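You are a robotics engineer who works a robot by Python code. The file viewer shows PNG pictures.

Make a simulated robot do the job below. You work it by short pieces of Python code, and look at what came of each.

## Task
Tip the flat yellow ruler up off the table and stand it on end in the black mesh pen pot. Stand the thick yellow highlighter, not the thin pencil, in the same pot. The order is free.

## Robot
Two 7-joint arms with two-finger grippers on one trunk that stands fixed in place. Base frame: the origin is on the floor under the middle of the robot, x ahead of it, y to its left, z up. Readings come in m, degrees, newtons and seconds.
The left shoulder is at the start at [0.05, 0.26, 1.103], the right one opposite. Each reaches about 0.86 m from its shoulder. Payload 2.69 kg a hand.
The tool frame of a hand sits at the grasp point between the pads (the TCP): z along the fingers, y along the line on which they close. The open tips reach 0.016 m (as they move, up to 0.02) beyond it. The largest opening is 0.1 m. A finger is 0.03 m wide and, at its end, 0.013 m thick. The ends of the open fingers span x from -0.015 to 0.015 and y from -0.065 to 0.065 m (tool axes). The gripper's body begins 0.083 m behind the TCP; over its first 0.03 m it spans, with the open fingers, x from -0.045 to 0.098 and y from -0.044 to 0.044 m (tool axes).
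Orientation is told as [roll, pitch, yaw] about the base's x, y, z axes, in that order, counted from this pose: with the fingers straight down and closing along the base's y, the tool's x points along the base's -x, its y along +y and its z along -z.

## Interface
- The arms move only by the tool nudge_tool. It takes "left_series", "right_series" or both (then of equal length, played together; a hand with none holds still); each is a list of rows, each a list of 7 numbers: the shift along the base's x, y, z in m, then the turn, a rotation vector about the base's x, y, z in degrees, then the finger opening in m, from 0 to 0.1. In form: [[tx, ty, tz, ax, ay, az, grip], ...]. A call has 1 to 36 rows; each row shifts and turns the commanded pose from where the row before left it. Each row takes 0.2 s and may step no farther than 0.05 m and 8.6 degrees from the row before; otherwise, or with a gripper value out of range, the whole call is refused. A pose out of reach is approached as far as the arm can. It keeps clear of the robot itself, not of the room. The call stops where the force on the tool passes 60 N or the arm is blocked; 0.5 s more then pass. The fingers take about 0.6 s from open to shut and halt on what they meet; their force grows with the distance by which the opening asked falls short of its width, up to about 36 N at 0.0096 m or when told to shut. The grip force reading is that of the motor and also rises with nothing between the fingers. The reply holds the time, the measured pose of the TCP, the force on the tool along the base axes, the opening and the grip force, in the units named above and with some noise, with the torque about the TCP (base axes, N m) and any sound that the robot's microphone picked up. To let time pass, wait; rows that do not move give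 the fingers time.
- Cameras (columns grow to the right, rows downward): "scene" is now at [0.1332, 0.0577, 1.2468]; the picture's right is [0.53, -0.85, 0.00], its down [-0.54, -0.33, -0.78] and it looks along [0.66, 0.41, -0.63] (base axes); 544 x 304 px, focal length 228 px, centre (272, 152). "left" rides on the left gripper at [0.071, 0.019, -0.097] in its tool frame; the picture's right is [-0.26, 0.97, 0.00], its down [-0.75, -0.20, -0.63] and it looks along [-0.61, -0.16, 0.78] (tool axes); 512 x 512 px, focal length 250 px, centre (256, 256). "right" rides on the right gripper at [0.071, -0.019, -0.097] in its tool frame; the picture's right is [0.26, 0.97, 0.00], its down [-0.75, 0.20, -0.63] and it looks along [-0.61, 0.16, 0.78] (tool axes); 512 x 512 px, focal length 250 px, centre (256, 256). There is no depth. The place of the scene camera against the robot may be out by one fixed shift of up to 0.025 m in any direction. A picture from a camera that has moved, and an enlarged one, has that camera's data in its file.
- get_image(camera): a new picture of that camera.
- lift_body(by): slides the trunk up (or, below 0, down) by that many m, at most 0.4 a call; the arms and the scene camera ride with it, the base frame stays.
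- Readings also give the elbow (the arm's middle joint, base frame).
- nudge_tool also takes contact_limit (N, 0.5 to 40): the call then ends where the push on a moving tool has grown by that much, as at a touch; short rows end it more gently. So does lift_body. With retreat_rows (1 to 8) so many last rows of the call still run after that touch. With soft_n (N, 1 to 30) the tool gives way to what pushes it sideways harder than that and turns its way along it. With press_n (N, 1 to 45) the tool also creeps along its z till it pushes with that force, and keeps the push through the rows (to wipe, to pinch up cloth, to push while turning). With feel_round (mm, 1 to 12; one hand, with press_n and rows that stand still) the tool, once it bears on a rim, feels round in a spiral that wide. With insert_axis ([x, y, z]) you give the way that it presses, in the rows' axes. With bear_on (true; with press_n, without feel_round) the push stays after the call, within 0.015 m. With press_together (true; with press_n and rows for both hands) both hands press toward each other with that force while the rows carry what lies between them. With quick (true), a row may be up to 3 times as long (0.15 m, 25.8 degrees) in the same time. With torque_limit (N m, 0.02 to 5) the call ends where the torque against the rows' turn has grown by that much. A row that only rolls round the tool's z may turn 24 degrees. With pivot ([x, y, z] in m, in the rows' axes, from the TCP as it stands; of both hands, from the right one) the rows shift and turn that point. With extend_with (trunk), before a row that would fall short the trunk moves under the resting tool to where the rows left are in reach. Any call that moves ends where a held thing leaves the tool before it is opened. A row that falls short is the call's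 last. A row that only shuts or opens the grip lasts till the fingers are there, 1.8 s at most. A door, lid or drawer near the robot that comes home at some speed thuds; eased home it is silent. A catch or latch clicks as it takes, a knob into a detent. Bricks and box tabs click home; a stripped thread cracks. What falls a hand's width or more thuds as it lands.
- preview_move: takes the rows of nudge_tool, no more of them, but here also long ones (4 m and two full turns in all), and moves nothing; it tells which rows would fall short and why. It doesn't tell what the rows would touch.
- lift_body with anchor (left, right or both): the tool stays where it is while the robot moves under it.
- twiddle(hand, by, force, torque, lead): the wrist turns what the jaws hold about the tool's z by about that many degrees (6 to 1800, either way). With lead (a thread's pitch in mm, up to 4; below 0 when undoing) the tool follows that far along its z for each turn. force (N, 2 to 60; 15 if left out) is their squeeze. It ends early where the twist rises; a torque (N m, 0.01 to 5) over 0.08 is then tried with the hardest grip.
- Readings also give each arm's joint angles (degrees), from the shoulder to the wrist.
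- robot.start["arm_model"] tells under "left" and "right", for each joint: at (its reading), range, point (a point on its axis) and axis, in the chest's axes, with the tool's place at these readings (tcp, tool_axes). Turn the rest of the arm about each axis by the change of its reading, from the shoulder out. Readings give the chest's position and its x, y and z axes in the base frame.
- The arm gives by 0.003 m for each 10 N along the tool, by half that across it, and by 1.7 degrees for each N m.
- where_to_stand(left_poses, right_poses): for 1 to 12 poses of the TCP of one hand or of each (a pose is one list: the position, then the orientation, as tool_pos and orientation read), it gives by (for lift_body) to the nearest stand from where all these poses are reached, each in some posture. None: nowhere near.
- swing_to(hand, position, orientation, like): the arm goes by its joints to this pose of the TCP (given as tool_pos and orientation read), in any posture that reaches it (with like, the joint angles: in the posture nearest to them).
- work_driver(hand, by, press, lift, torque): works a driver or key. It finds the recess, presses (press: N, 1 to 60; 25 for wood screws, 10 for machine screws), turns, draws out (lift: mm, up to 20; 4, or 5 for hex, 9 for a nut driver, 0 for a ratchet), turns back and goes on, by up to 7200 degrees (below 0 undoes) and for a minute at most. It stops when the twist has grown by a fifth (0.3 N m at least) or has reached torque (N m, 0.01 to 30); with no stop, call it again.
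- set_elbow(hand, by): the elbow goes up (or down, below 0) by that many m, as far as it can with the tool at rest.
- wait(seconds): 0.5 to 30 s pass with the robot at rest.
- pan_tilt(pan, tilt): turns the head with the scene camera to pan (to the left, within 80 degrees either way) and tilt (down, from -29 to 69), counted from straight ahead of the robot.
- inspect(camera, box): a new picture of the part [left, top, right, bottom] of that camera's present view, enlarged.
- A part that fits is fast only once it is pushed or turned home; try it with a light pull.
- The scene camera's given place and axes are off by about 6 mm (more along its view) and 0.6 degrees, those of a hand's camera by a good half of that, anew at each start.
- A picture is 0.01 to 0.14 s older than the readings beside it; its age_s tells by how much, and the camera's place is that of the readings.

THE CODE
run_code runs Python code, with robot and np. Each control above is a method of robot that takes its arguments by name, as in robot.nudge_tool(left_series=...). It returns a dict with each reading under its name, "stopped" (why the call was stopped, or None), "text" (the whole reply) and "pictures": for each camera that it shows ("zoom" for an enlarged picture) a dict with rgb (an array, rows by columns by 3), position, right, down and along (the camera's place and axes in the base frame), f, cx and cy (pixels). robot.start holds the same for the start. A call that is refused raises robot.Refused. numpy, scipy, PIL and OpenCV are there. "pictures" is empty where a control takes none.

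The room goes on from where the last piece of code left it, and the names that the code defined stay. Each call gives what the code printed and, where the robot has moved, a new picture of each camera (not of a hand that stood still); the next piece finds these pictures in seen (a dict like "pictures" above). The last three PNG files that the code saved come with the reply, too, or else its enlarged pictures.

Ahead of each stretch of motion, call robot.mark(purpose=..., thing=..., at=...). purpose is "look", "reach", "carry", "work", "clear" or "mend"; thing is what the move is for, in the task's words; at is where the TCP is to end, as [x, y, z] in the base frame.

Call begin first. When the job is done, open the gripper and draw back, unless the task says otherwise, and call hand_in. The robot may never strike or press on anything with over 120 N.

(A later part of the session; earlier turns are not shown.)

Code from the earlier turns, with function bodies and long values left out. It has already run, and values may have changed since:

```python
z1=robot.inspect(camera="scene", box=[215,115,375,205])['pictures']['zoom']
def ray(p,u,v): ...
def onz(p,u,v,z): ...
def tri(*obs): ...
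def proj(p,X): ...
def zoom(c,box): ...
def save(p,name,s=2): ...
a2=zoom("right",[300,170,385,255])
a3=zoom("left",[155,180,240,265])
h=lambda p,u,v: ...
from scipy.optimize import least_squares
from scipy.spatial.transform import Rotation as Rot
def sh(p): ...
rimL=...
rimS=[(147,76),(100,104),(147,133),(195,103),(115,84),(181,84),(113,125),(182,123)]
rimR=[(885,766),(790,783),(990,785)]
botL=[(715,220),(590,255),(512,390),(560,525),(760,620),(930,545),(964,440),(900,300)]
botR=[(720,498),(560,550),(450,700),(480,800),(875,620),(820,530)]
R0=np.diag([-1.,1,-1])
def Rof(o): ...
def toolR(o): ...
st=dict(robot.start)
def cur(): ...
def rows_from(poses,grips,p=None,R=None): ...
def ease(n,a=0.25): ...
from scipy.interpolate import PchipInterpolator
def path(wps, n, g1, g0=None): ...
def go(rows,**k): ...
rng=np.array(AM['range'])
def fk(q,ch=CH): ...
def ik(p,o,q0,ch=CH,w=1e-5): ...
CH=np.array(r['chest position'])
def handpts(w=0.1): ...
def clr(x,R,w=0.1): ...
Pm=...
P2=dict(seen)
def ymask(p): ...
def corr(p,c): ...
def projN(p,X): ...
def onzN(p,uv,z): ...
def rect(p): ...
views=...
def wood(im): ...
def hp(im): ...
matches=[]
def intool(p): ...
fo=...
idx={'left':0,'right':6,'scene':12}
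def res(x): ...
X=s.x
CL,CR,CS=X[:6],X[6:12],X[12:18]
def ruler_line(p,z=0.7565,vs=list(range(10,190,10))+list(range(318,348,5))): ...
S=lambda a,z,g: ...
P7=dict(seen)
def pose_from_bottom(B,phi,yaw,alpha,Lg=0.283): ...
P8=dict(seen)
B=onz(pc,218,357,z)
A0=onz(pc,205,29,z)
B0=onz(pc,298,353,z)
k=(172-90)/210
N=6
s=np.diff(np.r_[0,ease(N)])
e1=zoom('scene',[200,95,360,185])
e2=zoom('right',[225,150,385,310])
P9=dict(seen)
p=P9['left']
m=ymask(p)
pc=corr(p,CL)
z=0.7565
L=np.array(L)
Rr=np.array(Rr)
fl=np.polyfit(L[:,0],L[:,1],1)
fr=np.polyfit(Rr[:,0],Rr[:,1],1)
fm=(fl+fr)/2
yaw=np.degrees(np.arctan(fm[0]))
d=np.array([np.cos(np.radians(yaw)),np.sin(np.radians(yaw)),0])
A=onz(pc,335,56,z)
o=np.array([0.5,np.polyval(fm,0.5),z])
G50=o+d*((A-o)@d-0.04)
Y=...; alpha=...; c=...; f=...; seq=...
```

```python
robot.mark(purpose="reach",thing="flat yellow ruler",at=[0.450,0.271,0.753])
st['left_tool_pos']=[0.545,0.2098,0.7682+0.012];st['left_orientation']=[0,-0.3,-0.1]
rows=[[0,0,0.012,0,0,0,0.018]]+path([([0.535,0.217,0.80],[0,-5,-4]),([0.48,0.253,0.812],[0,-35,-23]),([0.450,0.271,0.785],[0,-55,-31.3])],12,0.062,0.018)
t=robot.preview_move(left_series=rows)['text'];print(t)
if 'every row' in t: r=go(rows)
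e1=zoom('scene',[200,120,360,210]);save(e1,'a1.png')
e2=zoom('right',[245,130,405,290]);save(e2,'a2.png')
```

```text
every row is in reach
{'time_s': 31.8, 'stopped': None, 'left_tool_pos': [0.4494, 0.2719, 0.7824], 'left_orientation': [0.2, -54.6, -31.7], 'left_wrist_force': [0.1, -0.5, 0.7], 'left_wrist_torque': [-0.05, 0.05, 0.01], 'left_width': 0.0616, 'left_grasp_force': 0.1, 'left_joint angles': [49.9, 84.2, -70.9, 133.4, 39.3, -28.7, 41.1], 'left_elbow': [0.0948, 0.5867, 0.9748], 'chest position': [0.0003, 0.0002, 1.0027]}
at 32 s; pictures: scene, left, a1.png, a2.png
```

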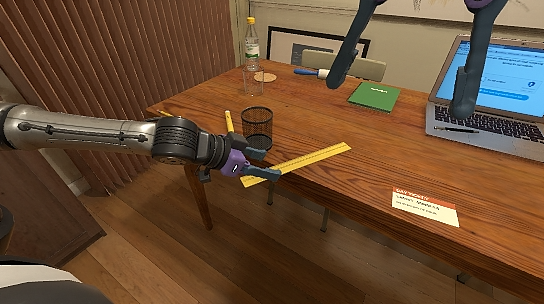

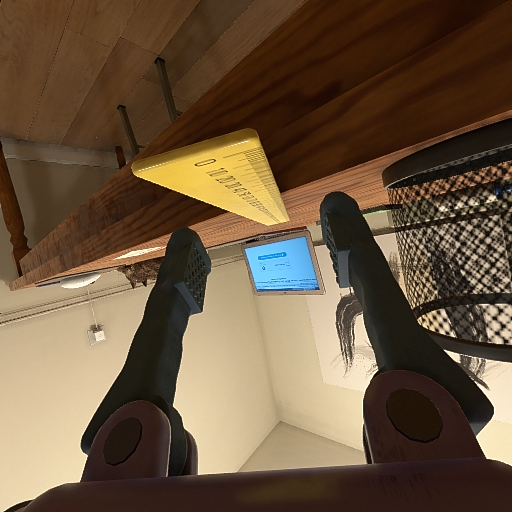

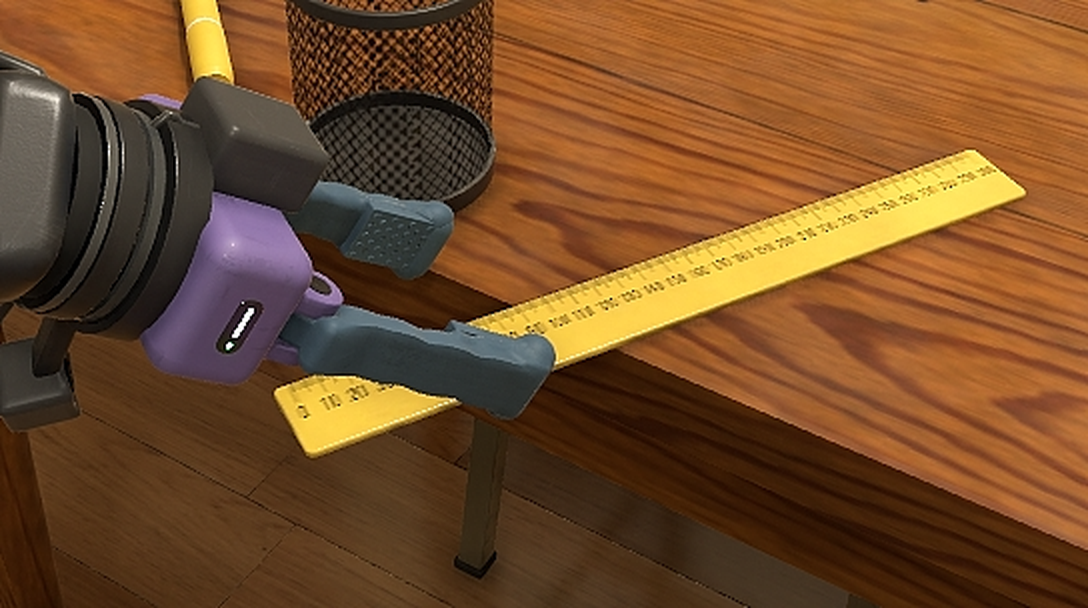

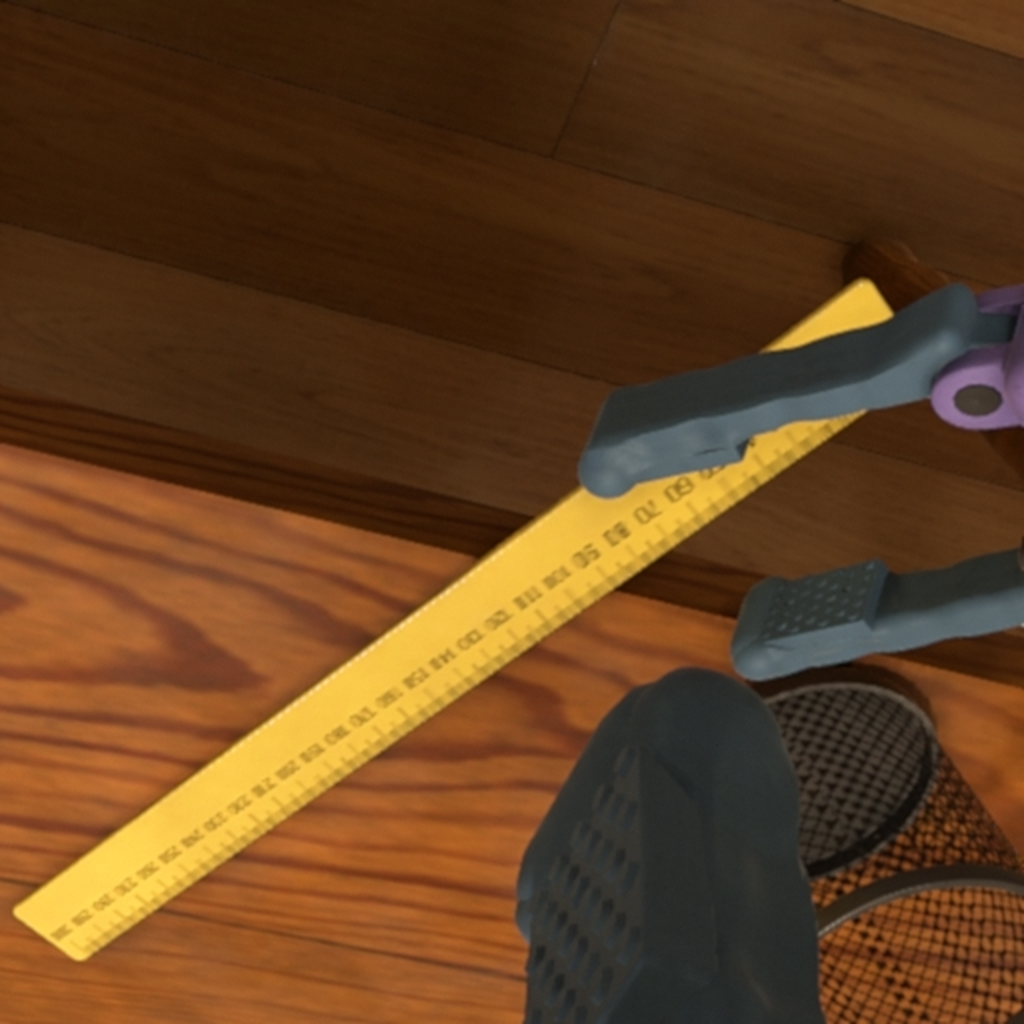

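```python
P10=dict(seen);p=P10['left'];pc=corr(p,CL)
for z in (0.753,0.756,0.759):
    a=onz(pc,128,166,z);b=onz(pc,257,131,z);e=onz(pc,280,223,z)
    T=np.array(st['left_tool_pos']);d=np.array([np.cos(np.radians(-31.7)),np.sin(np.radians(-31.7)),0]);n=np.array([-d[1],d[0],0])
    print(z,np.linalg.norm(a-b),[(round((w-T)@d,4),round((w-T)@n,4)) for w in (a,b,e)],pc['position'])
pc=corr(P9['left'],CL);print('edge',onz(pc,0,186,.753),onz(pc,510,30,.753))
save(zoom('left',[110,90,310,290]),'a1.png')
```

```text
0.753 0.03613674174291394 [(np.float64(-0.0549), np.float64(-0.0229)), (np.float64(-0.0533), np.float64(0.0132)), (np.float64(0.3074), np.float64(-0.0016))] [0.35758524 0.34856666 0.78143904]
0.756 0.03232472007652868 [(np.float64(-0.0616), np.float64(-0.0187)), (np.float64(-0.0601), np.float64(0.0136)), (np.float64(0.2625), np.float64(0.0003))] [0.35758524 0.34856666 0.78143904]
0.759 0.028512698410143388 [(np.float64(-0.0683), np.float64(-0.0145)), (np.float64(-0.067), np.float64(0.014)), (np.float64(0.2176), np.float64(0.0023))] [0.35758524 0.34856666 0.78143904]
edge [0.49386057 0.09327145 0.753     ] [0.49432461 0.31151999 0.753     ]
at 32 s; pictures: a1.png
```

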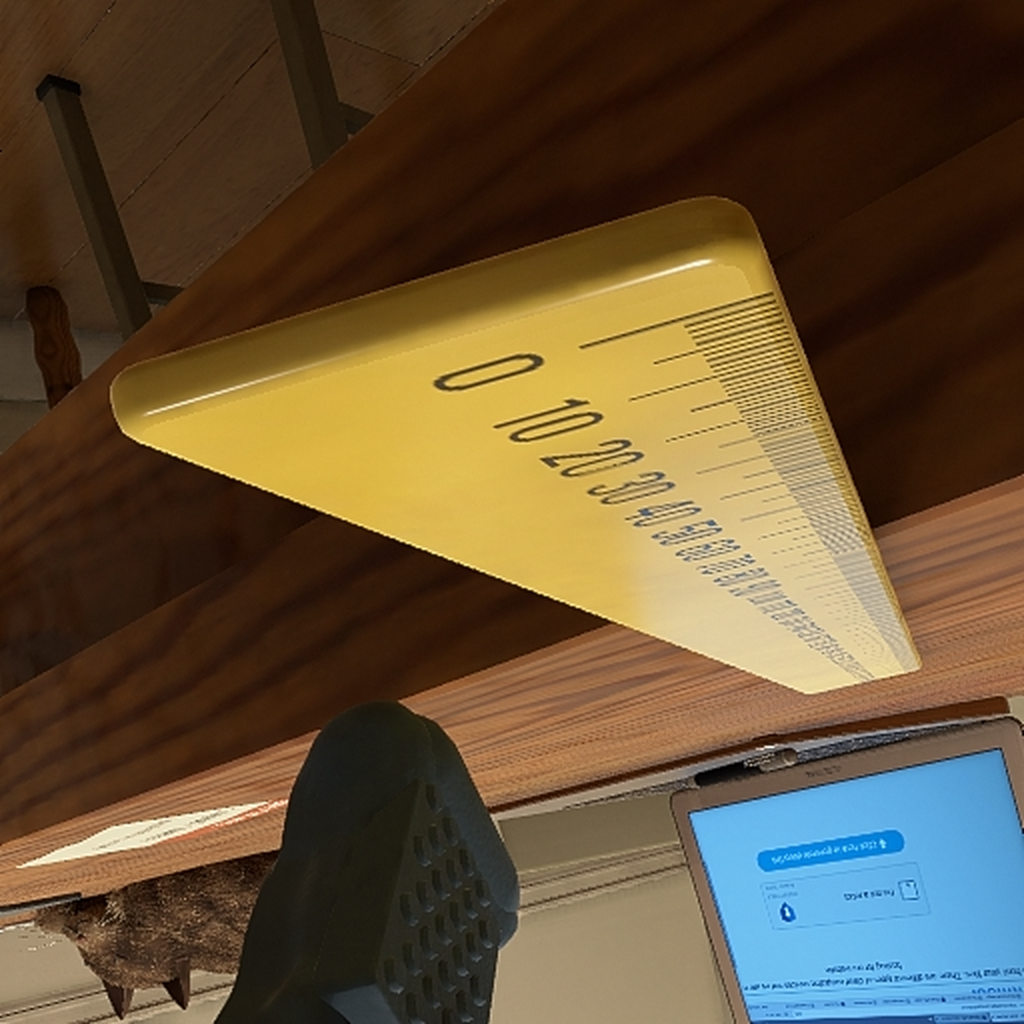

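```python
Gp=T-0.013*d-0.002*n;Gp[2]=0.753
robot.mark(purpose="reach",thing="flat yellow ruler",at=[float(v) for v in np.round(Gp,3)])
W=Gp+[0,0,0.016]+0.002*d
rows=path([(W,[0,-55,-31.3]),(Gp,[0,-55,-31.2])],4,0.05,0.056)+[[0,0,0,0,0,0,0.05],[0,0,0,0,0,0,0.036],[0,0,0,0,0,0,0.021],[0,0,0,0,0,0,0.021]]
r=go(rows)
e1=zoom('scene',[200,120,360,210]);save(e1,'a1.png')
save(zoom('left',[130,120,380,370]),'a2.png')
```

```text
{'time_s': 34.2, 'stopped': None, 'left_tool_pos': [0.438, 0.2753, 0.7531], 'left_orientation': [-0.3, -55.1, -30.9], 'left_wrist_force': [-0.1, -0.2, -0.2], 'left_wrist_torque': [0.01, 0.01, 0.0], 'left_width': 0.034, 'left_grasp_force': 35.7, 'left_joint angles': [44.4, 84.9, -72.3, 133.0, 26.4, -25.0, 50.3], 'left_elbow': [0.0873, 0.5889, 0.9741], 'chest position': [0.0003, 0.0002, 1.0027]}
at 34 s; pictures: scene, left, a1.png, a2.png
```

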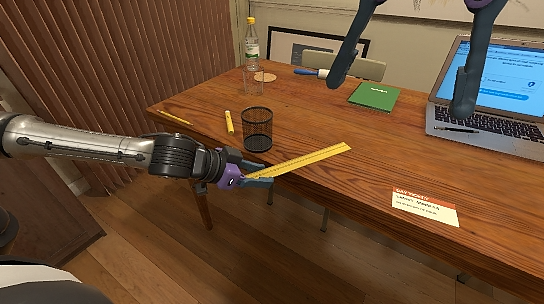

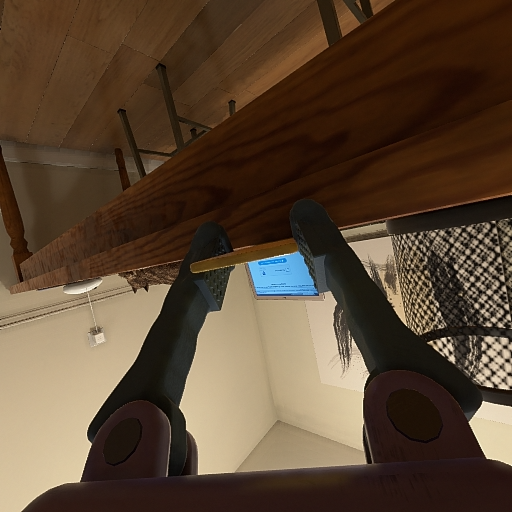

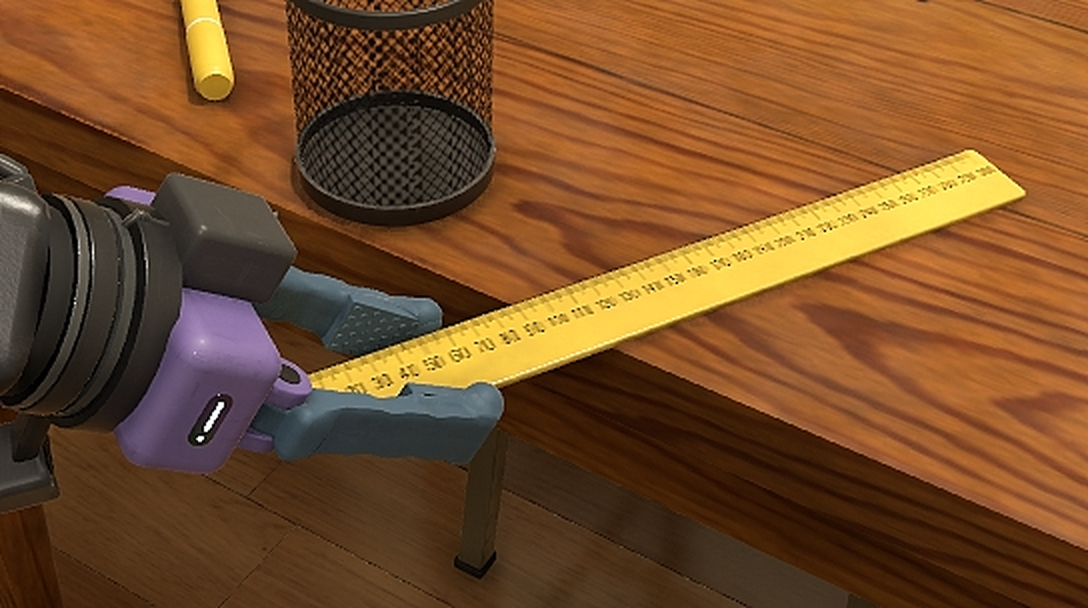

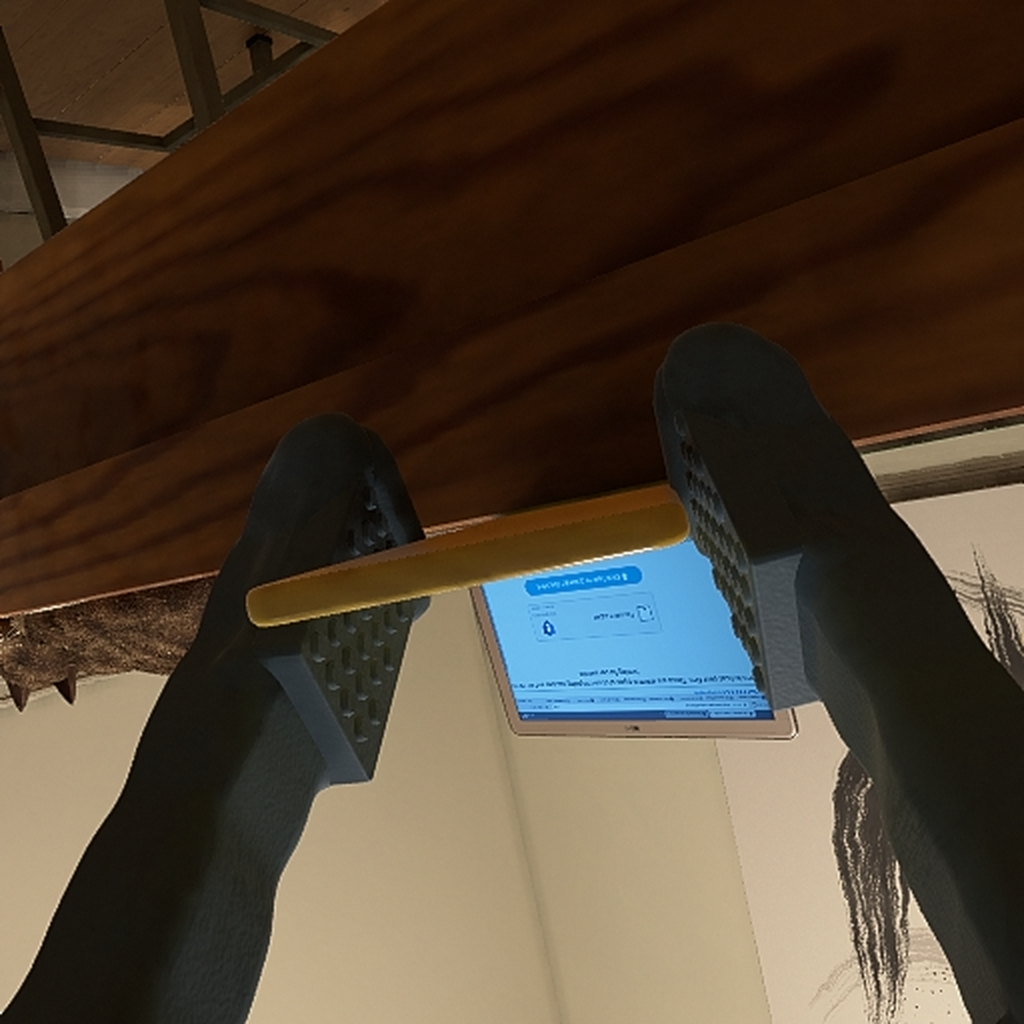

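```python
P11=dict(seen);TG=(np.array(st['left_tool_pos']),toolR(st['left_orientation']))
print(corr(P11['left'],CL)['position'],P11['left']['position'])
def res2(x):
    r=[];z=x[18]
    for i,j,a,b in matches:
        pi=corr(views[i][1],x[idx[views[i][0]]:][:6]);pj=corr(views[j][1],x[idx[views[j][0]]:][:6])
        r+=list(((onzN(pi,a,z)-onzN(pj,b,z))[:,:2]/0.002/np.sqrt(max(1,len(a)/2))).ravel())
    for k,(pa,pb,ua,ub) in enumerate(fo):
        y1,z1_,y2,z2_=x[20+4*k:24+4*k];hx=x[19]
        Xf=np.array([[hx,y1,z1_],[hx,y2,z2_],[-hx,y2,z2_]])
        r+=list(((projN(corr(intool(pa),x[:6]),Xf*[1,-1,1])-np.array(ua)/2)/pa['f']/0.004).ravel())
        r+=list(((projN(corr(intool(pb),x[:6]),Xf)-np.array(ub)/2)/pb['f']/0.004).ravel())
    for P,u0,u1 in ((P2,(211,33),(296,333)),(P8,(335,56),(218,357)),(P7,(205,29),(298,353))):
        pc=corr(P['left'],x[:6]);r.append((np.linalg.norm(onz(pc,*u0,z+.003)-onz(pc,*u1,z+.003))-0.21)/0.002)
    r.append((corr(P11['left'],x[:6])['position'][2]-(z-0.0015))/0.001)
    r.append((z-0.751)/0.001)
    r+=list(x[:18]/np.array([.003,.003,.005,.006,.006,.006]*2+[.01,.01,.01,.01,.01,.01]))
    return np.array(r)
s=least_squares(res2,X,loss='soft_l1',x_scale=0.003);X2=s.x;print(np.round(X2,4))
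CL,CR,CS=X2[:6],X2[6:12],X2[12:18];ZT=X2[18]
cl=lambda p:corr(p,CL);cr=lambda p:corr(p,CR);cs=lambda p:corr(sh(p),CS)
rimM=[(600,4),(530,30),(490,85),(475,150),(495,220),(570,261),(640,228),(680,160),(689,110),(665,40)]
def res(x):
    r=[]
    for u,v in rimL: r.append(np.linalg.norm(onz(*h(cl(a3),u,v),x[2])[:2]-x[:2])-x[3])
    for u,v in rimM: r.append(np.linalg.norm(onz(*h(cl(Pm),u,v),x[2])[:2]-x[:2])-x[3])
    for u,v in rimS: r.append(np.linalg.norm(onz(cs(z1),u,v,x[2])[:2]-x[:2])-x[3])
    for u,v in rimR: r.append(np.linalg.norm(onz(*h(cr(a2),u,v),x[2])[:2]-x[:2])-x[3])
    return r
s=least_squares(res,[.54,.36,.84,.04]);print('rim',s.x,np.round(s.fun,4))
POT=s.x[:2];RIM=s.x[2]
def res(x):
    r=[]
    for u,v in botL: r.append(np.linalg.norm(onz(*h(cl(a3),u,v),x[2])[:2]-x[:2])-x[3])
    for u,v in botR: r.append(np.linalg.norm(onz(*h(cr(a2),u,v),x[2])[:2]-x[:2])-x[3])
    return r
s=least_squares(res,[.54,.36,.75,.04]);print('bot',s.x)
fe=(onz(*h(cs(e1),974,149),ZT+.003)+onz(*h(cs(e1),1028,193),ZT+.003))/2;print('far end',fe,TG[1].T@(fe-TG[0]),np.linalg.norm(fe-TG[0]))
```

```text
[0.34430921 0.35247219 0.75226785] [0.3446 0.3561 0.7513]
[-3.100e-03 -1.500e-03  3.300e-03  2.500e-03 -1.000e-04 -3.400e-03
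  2.000e-03  1.200e-03 -8.100e-03 -2.000e-04  3.600e-03  3.500e-03
 -6.800e-03 -5.900e-03 -5.700e-03 -2.300e-03  1.600e-03 -7.600e-03
  7.509e-01  1.040e-02  5.000e-02  3.700e-03  4.220e-02 -2.240e-02
  2.960e-02  5.600e-03  2.890e-02 -2.110e-02]
rim [0.53898121 0.35107457 0.84653918 0.03940657] [-0.0006 -0.0001  0.      0.0003  0.0003  0.0001  0.0006  0.0005 -0.0001
  0.0005  0.0006  0.0001  0.0006  0.0004 -0.0001  0.0002  0.0002  0.0005
 -0.0005 -0.0008  0.0003  0.0003 -0.0009 -0.0001 -0.0003  0.0002 -0.0001
 -0.0008 -0.0001 -0.0002 -0.0004 -0.0004 -0.0002]
bot [0.53946571 0.35089226 0.75915978 0.03994354]
far end [0.66652756 0.1369262  0.7539112 ] [-0.1535153  -0.00023056  0.2186454 ] 0.26715690556163935
at 34 s; pictures: none, as the robot has not moved
```

```python
Lg=0.266;alpha=55;Bt=Lg*np.array([-np.cos(np.radians(55)),0,np.sin(np.radians(55))])
def bpath(wps,n,g):
    p=np.array(st['left_tool_pos']);o=st['left_orientation'];B0=p+toolR(o)@Bt
    W=np.array([[*B0,*o]]+[[*B,0,phi-alpha,y] for B,phi,y in wps],float)
    tcp=lambda w:w[:3]-toolR(w[3:])@Bt
    Tp=np.array([tcp(w) for w in W])
    L=np.maximum(np.linalg.norm(np.diff(Tp,axis=0),axis=1)/0.05,np.linalg.norm(np.diff(W[:,3:],axis=0),axis=1)/8.6)
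    Xs=PchipInterpolator(np.r_[0,np.cumsum(L)]/L.sum(),W)(np.clip(ease(n,0.18),0,1))
    return rows_from([(tcp(x),Rof(x[3:])) for x in Xs],[g]*n),Xs,np.array([tcp(x) for x in Xs])
B0=TG[0]+TG[1]@Bt
rows,Xs,Tp=bpath([(B0+[0,0,0.002],25,-31),(B0+[0,0.002,0.008],44,-30),([0.645,0.275,0.866],59,25),([POT[0],POT[1]-0.022,0.872],66,90)],32,0.021)
for x,t in zip(Xs[::2],Tp[::2]):
    pts=np.array([x[:3]+(t-x[:3])*k for k in np.linspace(0,1.17,30)])
    c=np.hypot(np.maximum(np.linalg.norm(pts[:,:2]-POT,axis=1)-0.059,0),np.maximum(pts[:,2]-RIM,0)).min()
    print(np.round(x,3),np.round(t,3),round(c,3),round(clr(t,toolR(x[3:]),0.04)[0],3))
print(np.linalg.norm(np.array(rows)[:,:3],axis=1).max(),np.linalg.norm(np.array(rows)[:,3:6],axis=1).max())
t=robot.preview_move(left_series=rows)['text'];print(t)
```

```text
[  0.666   0.138   0.754  -0.29  -54.549 -30.906] [0.438 0.275 0.756] 0.058 0.042
[  0.666   0.138   0.754  -0.21  -50.142 -30.948] [0.439 0.275 0.776] 0.058 0.042
[  0.666   0.138   0.754  -0.076 -41.331 -30.991] [0.444 0.271 0.817] 0.058 0.041
[  0.666   0.138   0.756   0.    -28.906 -30.996] [0.461 0.261 0.873] 0.06 0.043
[  0.666   0.139   0.759   0.    -14.787 -30.427] [0.491 0.242 0.931] 0.087 0.074
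[  0.665   0.146   0.769   0.     -7.847 -27.787] [0.505 0.23  0.964] 0.105 0.106
[  0.662   0.174   0.795   0.     -3.54  -18.073] [0.505 0.226 1.003] 0.111 0.145
[ 0.658  0.214  0.827  0.    -0.324 -3.681] [0.504 0.223 1.044] 0.104 0.185
[ 0.651  0.252  0.854  0.     2.137 12.13 ] [0.51  0.222 1.078] 0.088 0.217
[ 0.644  0.276  0.866  0.     4.176 26.126] [0.522 0.216 1.095] 0.073 0.234
[ 0.633  0.292  0.868  0.     6.075 38.589] [0.532 0.212 1.101] 0.056 0.241
[ 0.616  0.306  0.87   0.     7.81  51.126] [0.54  0.211 1.106] 0.038 0.247
[ 0.594  0.318  0.871  0.     9.276 63.74 ] [0.543 0.214 1.111] 0.025 0.252
[ 0.569  0.326  0.872  0.    10.348 76.143] [0.543 0.218 1.113] 0.025 0.256
[ 0.55   0.329  0.872  0.    10.838 85.001] [0.541 0.22  1.115] 0.025 0.257
[ 0.54   0.329  0.872  0.    10.986 89.444] [0.539 0.221 1.115] 0.025 0.258
0.034767266769135406 8.037994193914837
every row is in reach
at 34 s; pictures: scene
```

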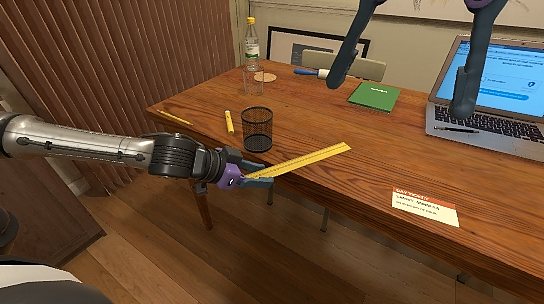

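```python
robot.mark(purpose="carry",thing="flat yellow ruler",at=[0.539,0.232,0.973])
r=go(rows)
e1=zoom('scene',[215,60,335,160]);save(e1,'a1.png')
e2=zoom('left',[190,170,340,320]);save(e2,'a2.png')
e3=zoom('right',[320,220,440,340]);save(e3,'a3.png')
```

```text
{'time_s': 36.6, 'stopped': 'stopped in row 9 (left hand): the held thing left the tool; the commanded pose is now the measured one', 'left_tool_pos': [0.4855, 0.2473, 0.9223], 'left_orientation': [0.0, -16.8, -30.5], 'left_wrist_force': [0.9, -0.3, 0.1], 'left_wrist_torque': [-0.05, -0.01, -0.01], 'left_width': 0.0214, 'left_grasp_force': 0.1, 'left_joint angles': [84.3, 53.6, -62.2, 110.9, 87.6, -97.6, 25.0], 'left_elbow': [0.2601, 0.5146, 0.992], 'chest position': [0.0004, 0.0, 1.0028]}
at 37 s; pictures: scene, left, a1.png, a2.png, a3.png
```

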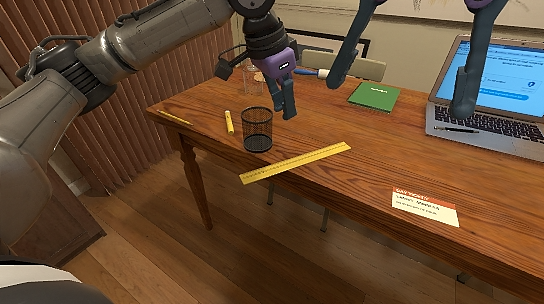

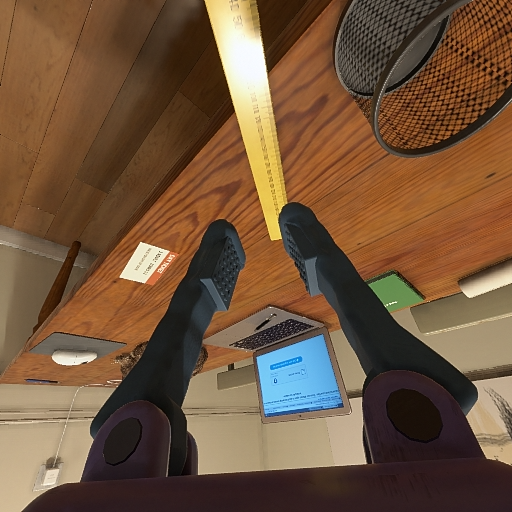

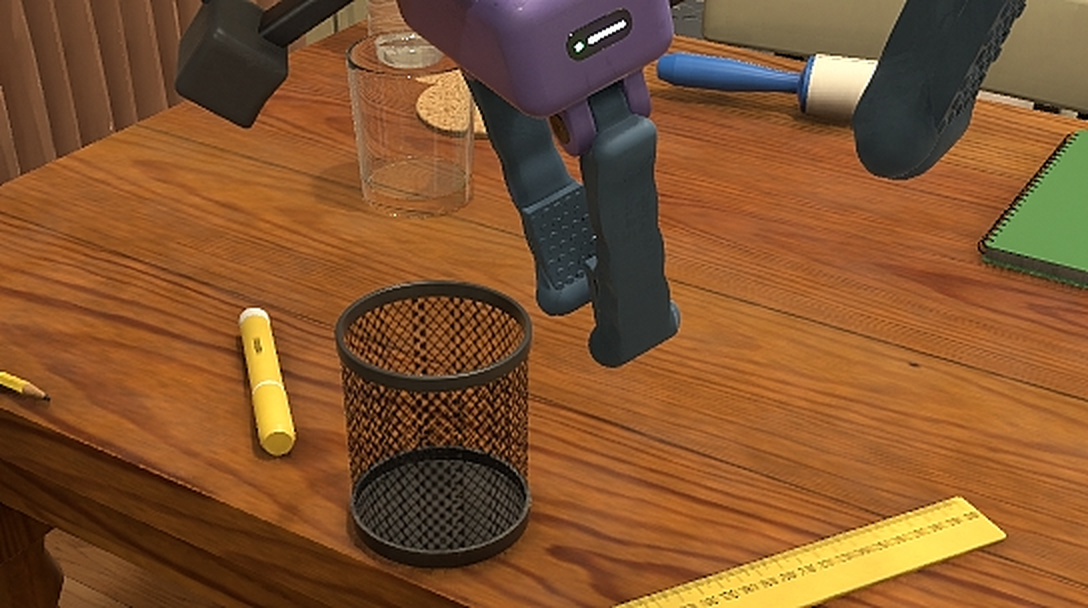

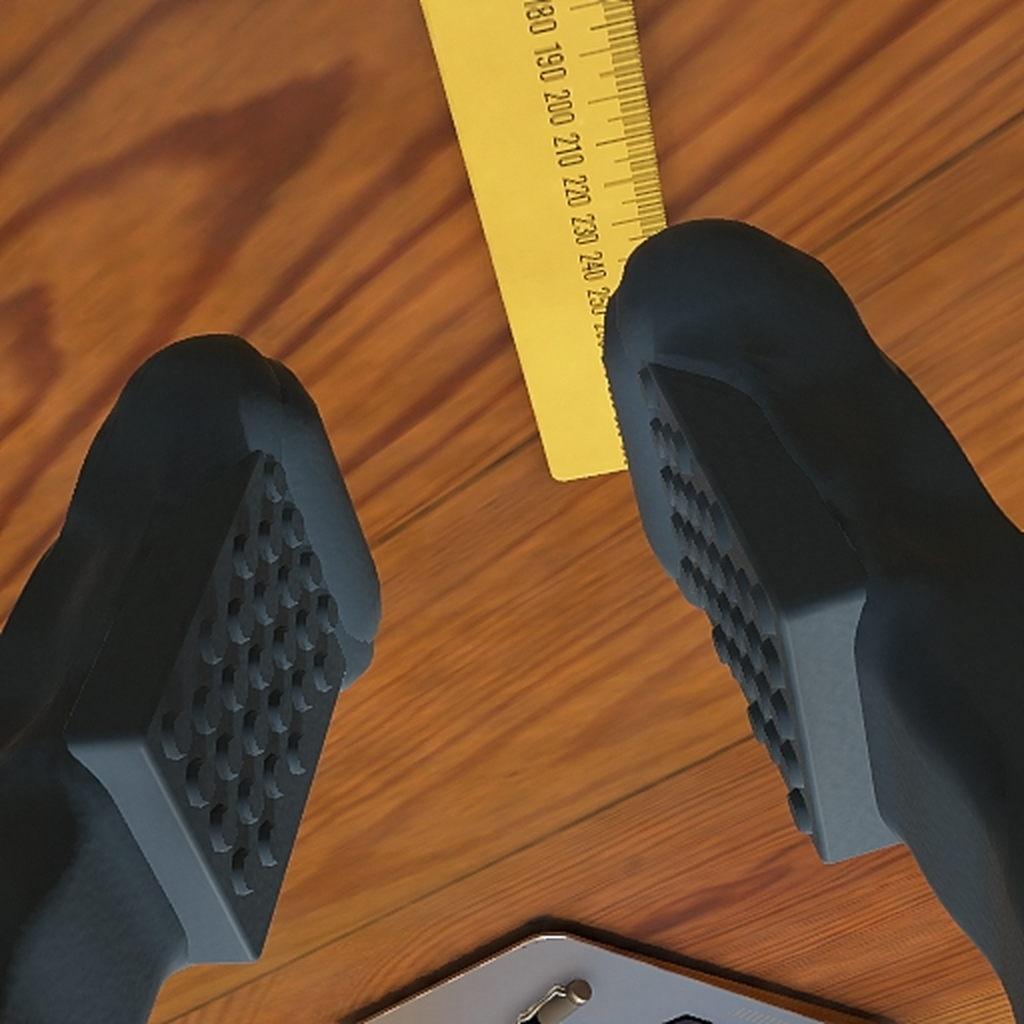

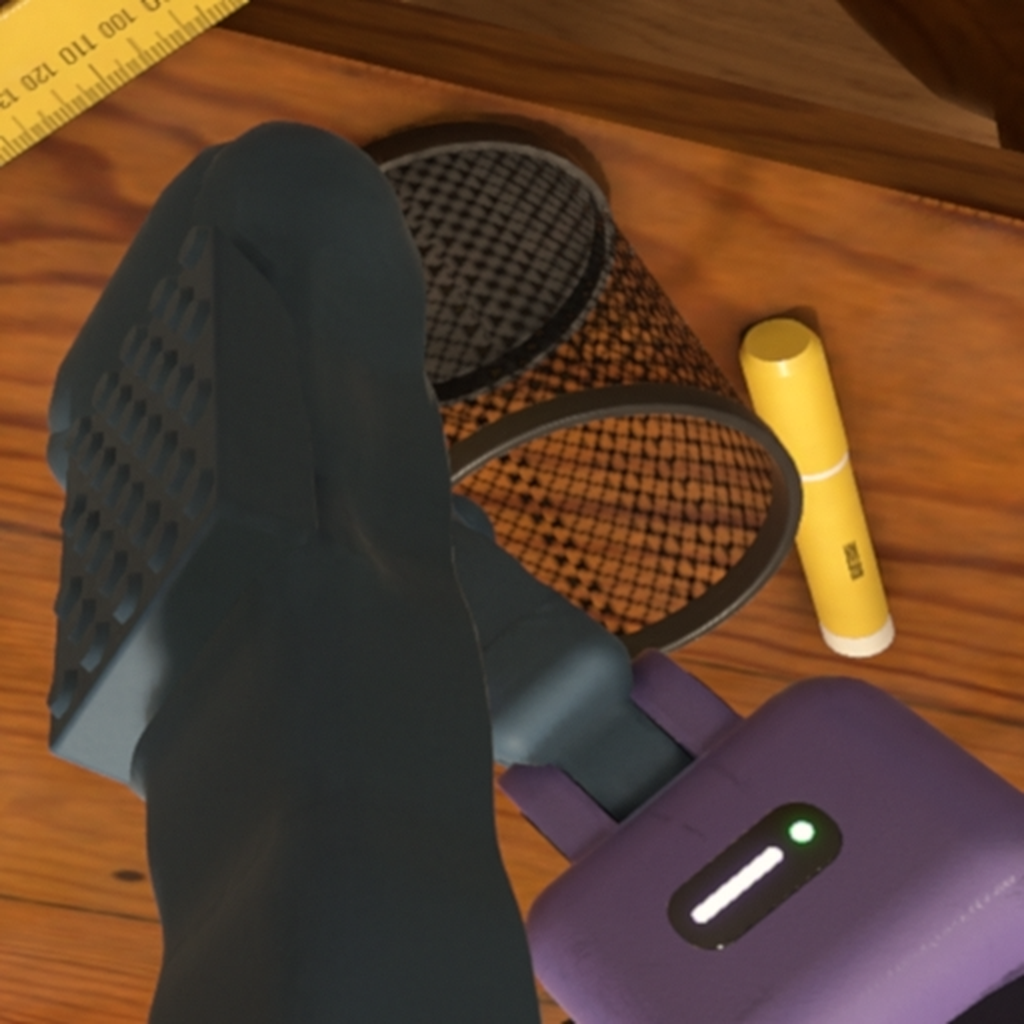

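```python
print(r['text'])
P12=dict(seen);P12['right']=robot.get_image(camera='right')['pictures']['right']
e1=zoom('scene',[215,120,375,210]);save(e1,'a1.png')
e2=zoom('right',[240,130,420,310]);save(e2,'a2.png')
e3=zoom('left',[130,0,380,250]);save(e3,'a3.png')
```

```text
time_s: 36.6
left_tool_pos: [0.4855, 0.2473, 0.9223]
left_orientation: [0.0, -16.8, -30.5]
left_wrist_force: [0.9, -0.3, 0.1]
left_wrist_torque: [-0.05, -0.01, -0.01]
left_width: 0.0214
left_grasp_force: 0.1
left_joint angles: [84.3, 53.6, -62.2, 110.9, 87.6, -97.6, 25.0]
left_elbow: [0.2601, 0.5146, 0.992]
right_tool_pos: [0.3713, 0.0632, 1.0487]
right_orientation: [0.0, -0.1, 0.0]
right_wrist_force: [0.2, -0.2, 0.9]
right_wrist_torque: [-0.02, -0.01, -0.02]
right_width: 0.1001
right_grasp_force: 0.0
right_joint angles: [118.7, 0.4, -78.6, 81.0, -62.5, 104.4, -92.9]
right_elbow: [0.3365, -0.2445, 1.1658]
left joints allow a turn about the tool's z of: [190.0, -140.0]
trunk travel left (down, up): [-0.061, 0.261]
chest position: [0.0004, 0.0, 1.0028]
chest axes: [[1.0, -0.0001, -0.0002], [0.0001, 1.0, 0.0002], [0.0002, -0.0002, 1.0]]
head pan, tilt: [31.8, 39.1]
stopped in row 9 (left hand): the held thing left the tool; the commanded pose is now the measured one
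at 37 s; pictures: a1.png, a2.png, a3.png
```

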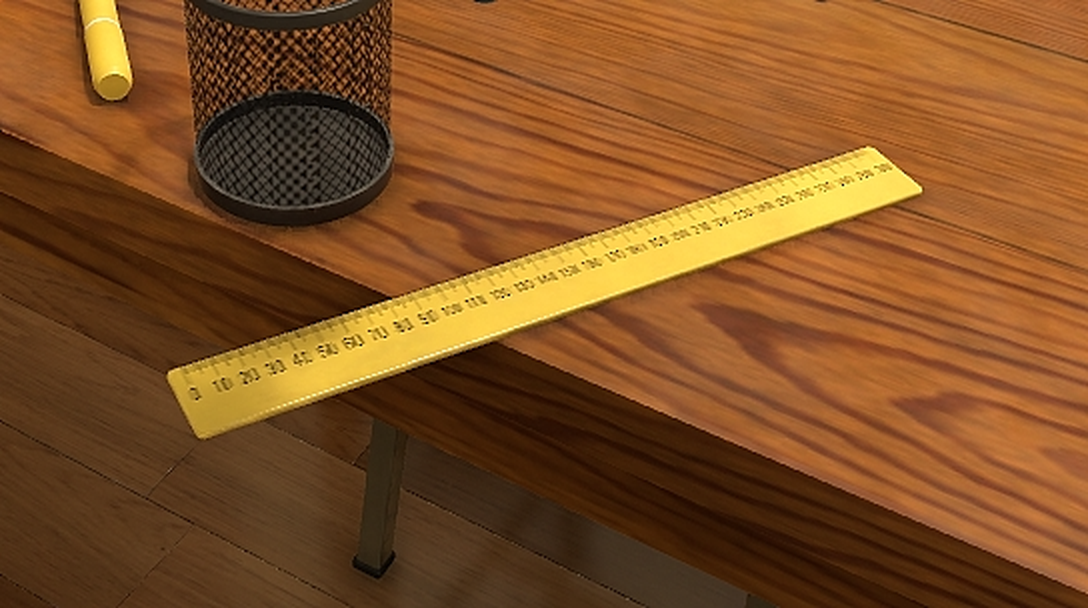

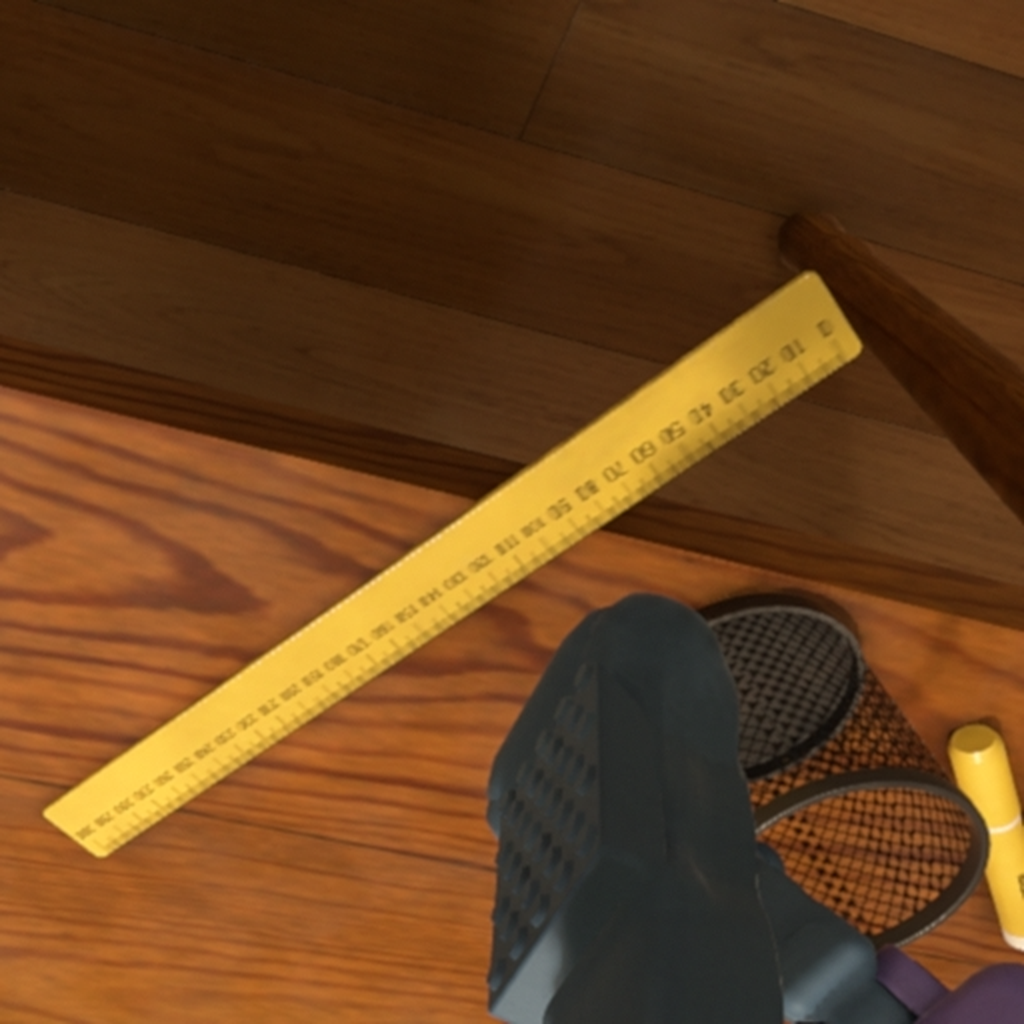

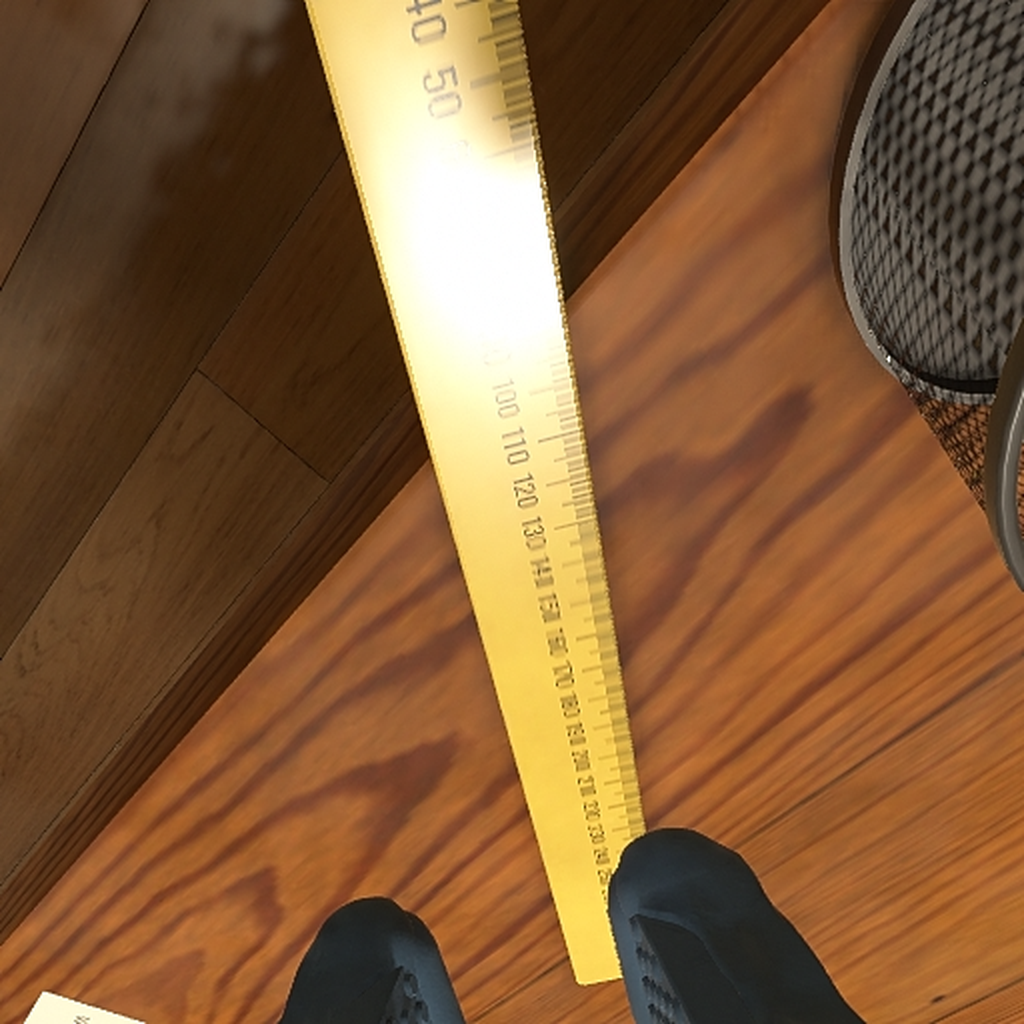

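```python
z=0.753
for P,pts in ((cr(e2),[(813,267),(865,348),(101,860),(40,813)]),(cs(e1),[(200,440),(164,373),(870,145),(926,189)])):
    C=np.array([onz(*h(P,u,v),z) for u,v in pts]);NE=C[:2].mean(0);FE=C[2:].mean(0);print(NE,FE,np.linalg.norm(FE-NE),np.degrees(np.arctan2(*(FE-NE)[[1,0]])))
print([onz(*h(cl(e3),u,v),z) for u,v in ((305,0),(519,0),(577,987))])
NE=np.array([0.401,0.3035,0.7525]);FE=np.array([0.6645,0.139,0.7525]);d=(FE-NE)/np.linalg.norm(FE-NE);n=np.array([-d[1],d[0],0]);YD=np.degrees(np.arctan2(d[1],d[0]))
AML=robot.start['arm_model']['left'];AMR=robot.start['arm_model']['right']
def sideR(phi,wyaw):
    w=np.array([np.cos(np.radians(wyaw)),np.sin(np.radians(wyaw)),0]);zz=np.array([-w[1],w[0],0])
    a=w*np.cos(np.radians(phi))-np.array([0,0,1])*np.sin(np.radians(phi))
    return np.c_[-a,np.cross(zz,-a),zz]
toRot=lambda M:Rot.from_matrix(M@R0)
def ikM(p,Rt,q0,w=1e-5):
    def res(q):
        x,R,_=fk(q,CH);return np.r_[x-p,0.2*Rot.from_matrix(R@Rt.T).as_rotvec(),w*(q-q0)]
    s=least_squares(res,np.clip(q0,rng[:,0]+1.1,rng[:,1]-1.1),bounds=(rng[:,0]+1,rng[:,1]-1),max_nfev=100)
    return s.x,np.linalg.norm(s.fun[:6])
BtR=np.array([-0.25,0,0.007])
def rpose(B,phi,wy):
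    M=sideR(phi,wy);return np.array(B)-M@BtR,M
Gp,GM=rpose(FE,0,YD);print(Gp)
pr=np.array(st['right_tool_pos']);Rr0=Rof(st['right_orientation'])
from scipy.spatial.transform import Slerp
sl=Slerp([0,1],Rot.concatenate([Rr0,toRot(GM)]))
for WY in (-32,-45,-60):
    w=np.array([np.cos(np.radians(WY)),np.sin(np.radians(WY))])
    seq=[(pr+(Gp-0.07*n-pr)*k,sl(k).as_matrix()@R0) for k in (.25,.5,.75,1)]+[(Gp,GM),rpose(FE,25,YD),rpose(FE+[0,0,.005],50,YD),rpose([0.63,0.19,0.83],75,WY),rpose([0.58,0.28,0.872],95,WY),rpose([*(POT+0.01*w),0.872],108,WY),rpose([*(POT-0.024*w),0.76],112,WY),rpose([*(POT-0.033*w),0.755],125,WY)]
    print(WY,robot.preview_move(right_series=rows_from([(a,toRot(b)) for a,b in seq],[0.03]*len(seq),pr,Rr0),left_series=rows_from([([0.50,0.46,0.95],Rof([0,-15,15]))]*len(seq),[0.04]*len(seq)))['text'])
    AM=AMR;q=np.array(st['right_joint angles'])
    for a,b in seq:
        q,e=ikM(a,b,q);print('  ',np.round(a,3),np.round(q),round(e,4),np.round(fk(q,CH)[2][3],2))
    AM=AML
```

```text
[0.40321943 0.30336365 0.753     ] [0.66924938 0.13715073 0.753     ] 0.3136856230864697 -31.996740291764233
[0.40374694 0.30448303 0.753     ] [0.67013798 0.13834303 0.753     ] 0.3139533094119755 -31.950536831568137
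[array([0.4291243 , 0.26887426, 0.753     ]), array([0.45422742, 0.2937068 , 0.753     ]), array([0.66088134, 0.1220049 , 0.753     ])]
[0.44872568 0.26545332 0.7525    ]
-32 every row is in reach
   [0.381 0.099 0.975] [107.   9. -80. 100. -80.  78. -79.] 0.0 [ 0.36 -0.29  1.11]
   [0.391 0.135 0.901] [  90.   13.  -83.  114. -114.   59.  -60.] 0.0 [ 0.37 -0.32  1.01]
   [0.402 0.17  0.827] [  60.   13.  -82.  114. -160.   47.  -49.] 0.0 [ 0.33 -0.31  0.85]
   [0.412 0.206 0.752] [  11.   -3.  -54.   97. -163.   16. -100.] 0.0 [ 0.12 -0.22  0.68]
   [0.449 0.265 0.752] [  18.  -13.  -54.   81. -163.   12. -100.] 0.0 [ 0.16 -0.17  0.71]
   [0.469 0.253 0.858] [  19.  -21.  -43.   91. -158.   31.  -85.] 0.0 [ 0.16 -0.13  0.72]
   [0.524 0.218 0.949] [  32.  -22.  -34.   92. -153.   43.  -58.] 0.0 [ 0.22 -0.13  0.76]
   [0.571 0.218 1.071] [  56.  -22.  -30.   82. -149.   48.  -23.] 0.0 [ 0.31 -0.13  0.85]
   [0.595 0.263 1.121] [  73.  -22.  -37.   64. -143.   39.    6.] 0.0 [ 0.34 -0.12  0.93]
   [0.609 0.299 1.11 ] [  82.  -22.  -49.   52. -134.   27.   25.] 0.0 [ 0.35 -0.12  0.97]
   [0.594 0.308 0.992] [  65.  -22.  -51.   58. -146.   22.   28.] 0.0 [ 0.33 -0.12  0.89]
   [0.629 0.287 0.96 ] [  65.  -19.  -52.   52. -129.   16.   26.] 0.0 [ 0.33 -0.14  0.89]
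-45 every row is in reach
   [0.381 0.099 0.975] [107.   9. -80. 100. -80.  78. -79.] 0.0 [ 0.36 -0.29  1.11]
   [0.391 0.135 0.901] [  90.   13.  -83.  114. -114.   59.  -60.] 0.0 [ 0.37 -0.32  1.01]
   [0.402 0.17  0.827] [  60.   13.  -82.  114. -160.   47.  -49.] 0.0 [ 0.33 -0.31  0.85]
   [0.412 0.206 0.752] [  11.   -3.  -54.   97. -163.   16. -100.] 0.0 [ 0.12 -0.22  0.68]
   [0.449 0.265 0.752] [  18.  -13.  -54.   81. -163.   12. -100.] 0.0 [ 0.16 -0.17  0.71]
   [0.469 0.253 0.858] [  19.  -21.  -43.   91. -158.   31.  -85.] 0.0 [ 0.16 -0.13  0.72]
   [0.524 0.218 0.949] [  32.  -22.  -34.   92. -153.   43.  -58.] 0.0 [ 0.22 -0.13  0.76]
   [0.579 0.231 1.071] [  90.   -3.  -77.   80. -163.   40.   52.] 0.007 [ 0.38 -0.22  1.01]
   [0.59  0.26  1.121] [  90.  -11.  -68.   69. -161.   39.   61.] 0.0 [ 0.37 -0.18  1.01]
   [0.596 0.284 1.11 ] [  89.  -16.  -68.   63. -163.   37.   74.] 0.0 [ 0.36 -0.15  1.01]
   [0.583 0.297 0.992] [ 115.  -22. -120.   65. -163.   34.  143.] 0.0234 [ 0.32 -0.12  1.12]
   [0.612 0.268 0.96 ] [  54.  -22.  -42.   64. -163.   27.   42.] 0.0178 [ 0.3  -0.12  0.84]
-60 every row is in reach
   [0.381 0.099 0.975] [107.   9. -80. 100. -80.  78. -79.] 0.0 [ 0.36 -0.29  1.11]
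   [0.391 0.135 0.901] [  90.   13.  -83.  114. -114.   59.  -60.] 0.0 [ 0.37 -0.32  1.01]
   [0.402 0.17  0.827] [  60.   13.  -82.  114. -160.   47.  -49.] 0.0 [ 0.33 -0.31  0.85]
   [0.412 0.206 0.752] [  11.   -3.  -54.   97. -163.   16. -100.] 0.0 [ 0.12 -0.22  0.68]
   [0.449 0.265 0.752] [  18.  -13.  -54.   81. -163.   12. -100.] 0.0 [ 0.16 -0.17  0.71]
   [0.469 0.253 0.858] [  19.  -21.  -43.   91. -158.   31.  -85.] 0.0 [ 0.16 -0.13  0.72]
   [0.524 0.218 0.949] [  32.  -22.  -34.   92. -153.   43.  -58.] 0.0 [ 0.22 -0.13  0.76]
   [0.592 0.243 1.071] [ 110.  -12. -101.   73. -163.   52.   85.] 0.0 [ 0.35 -0.17  1.11]
   [0.585 0.258 1.121] [ 109.  -14.  -92.   68. -159.   52.   94.] 0.0 [ 0.35 -0.16  1.11]
   [0.577 0.272 1.11 ] [ 105.  -17.  -88.   67. -163.   54.  104.] 0.0 [ 0.35 -0.15  1.09]
   [0.568 0.287 0.992] [ 110.  -22. -113.   70. -163.   54.  135.] 0.0075 [ 0.33 -0.12  1.1 ]
   [0.588 0.252 0.96 ] [ 115.  -22. -125.   73. -163.   53.  162.] 0.0076 [ 0.33 -0.12  1.12]
at 37 s; pictures: scene
```

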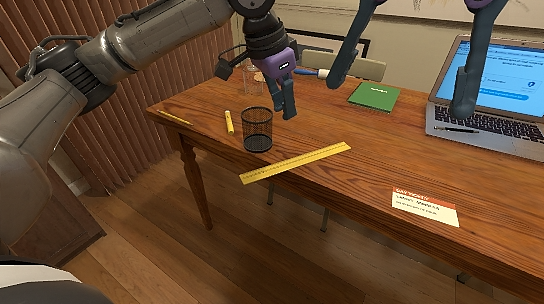

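```python
FE=np.array([0.666,0.1385,0.7525]);Gp,GM=rpose(FE,0,YD)
N=18;S_=ease(N)
K=np.array([pr,pr+(Gp-0.10*n-pr)*0.5,Gp-0.085*n+[0,0,0.025],Gp-0.045*n,Gp]);Tk=np.array([0,0.38,0.74,0.87,1])
f=PchipInterpolator(Tk,K);sl=Slerp([0,1],Rot.concatenate([Rr0,toRot(GM)]));fr_=PchipInterpolator([0,0.4,0.75,0.9,1],[0,0.48,0.9,1,1])
rr=rows_from([(f(min(s,1)),sl(float(np.clip(fr_(min(s,1)),0,1)))) for s in S_],0.1-0.058*np.minimum(1,S_/0.7),pr,Rr0)
lr=path([([0.49,0.35,0.945],[0,-16,-8]),([0.51,0.47,0.95],[0,-15,15])],10,0.045,0.021);lr+=[[0,0,0,0,0,0,0.045]]*(N-10)
print(np.linalg.norm(np.array(rr)[:,:3],axis=1).max(),np.linalg.norm(np.array(rr)[:,3:6],axis=1).max())
def goR(rows,**k):
    r=robot.nudge_tool(right_series=rows,**k);st.update(r)
    print({a:r.get(a) for a in ('time_s','stopped','right_tool_pos','right_orientation','right_wrist_force','right_mean force','right_wrist_torque','right_width','right_grasp_force','right_joint angles','right_elbow','left_tool_pos')})
    for l in r['text'].splitlines():
        if 'sound' in l.lower() or 'heard' in l.lower(): print(l)
    return r
t=robot.preview_move(right_series=rr,left_series=lr)['text'];print(t)
if 'every row' in t and np.linalg.norm(np.array(rr)[:,3:6],axis=1).max()<8.6:
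    robot.mark(purpose="mend",thing="flat yellow ruler",at=[float(v) for v in np.round(Gp,3)])
    r=goR(rr,left_series=lr)
    e1=zoom('scene',[215,120,375,210]);save(e1,'a1.png')
```

```text
0.03118111178193874 9.163227199044007
right hand would fall short: row 12, 13, 14, 15, 16, 17, 18 (row 12: the arm would meet the robot's body; short by 0.012 m and 3.0 degrees; the last pose is in reach with the trunk moved by -0.05 m; with extend_with the robot looks for a place from which the rows are in reach)
at 37 s; pictures: scene
```

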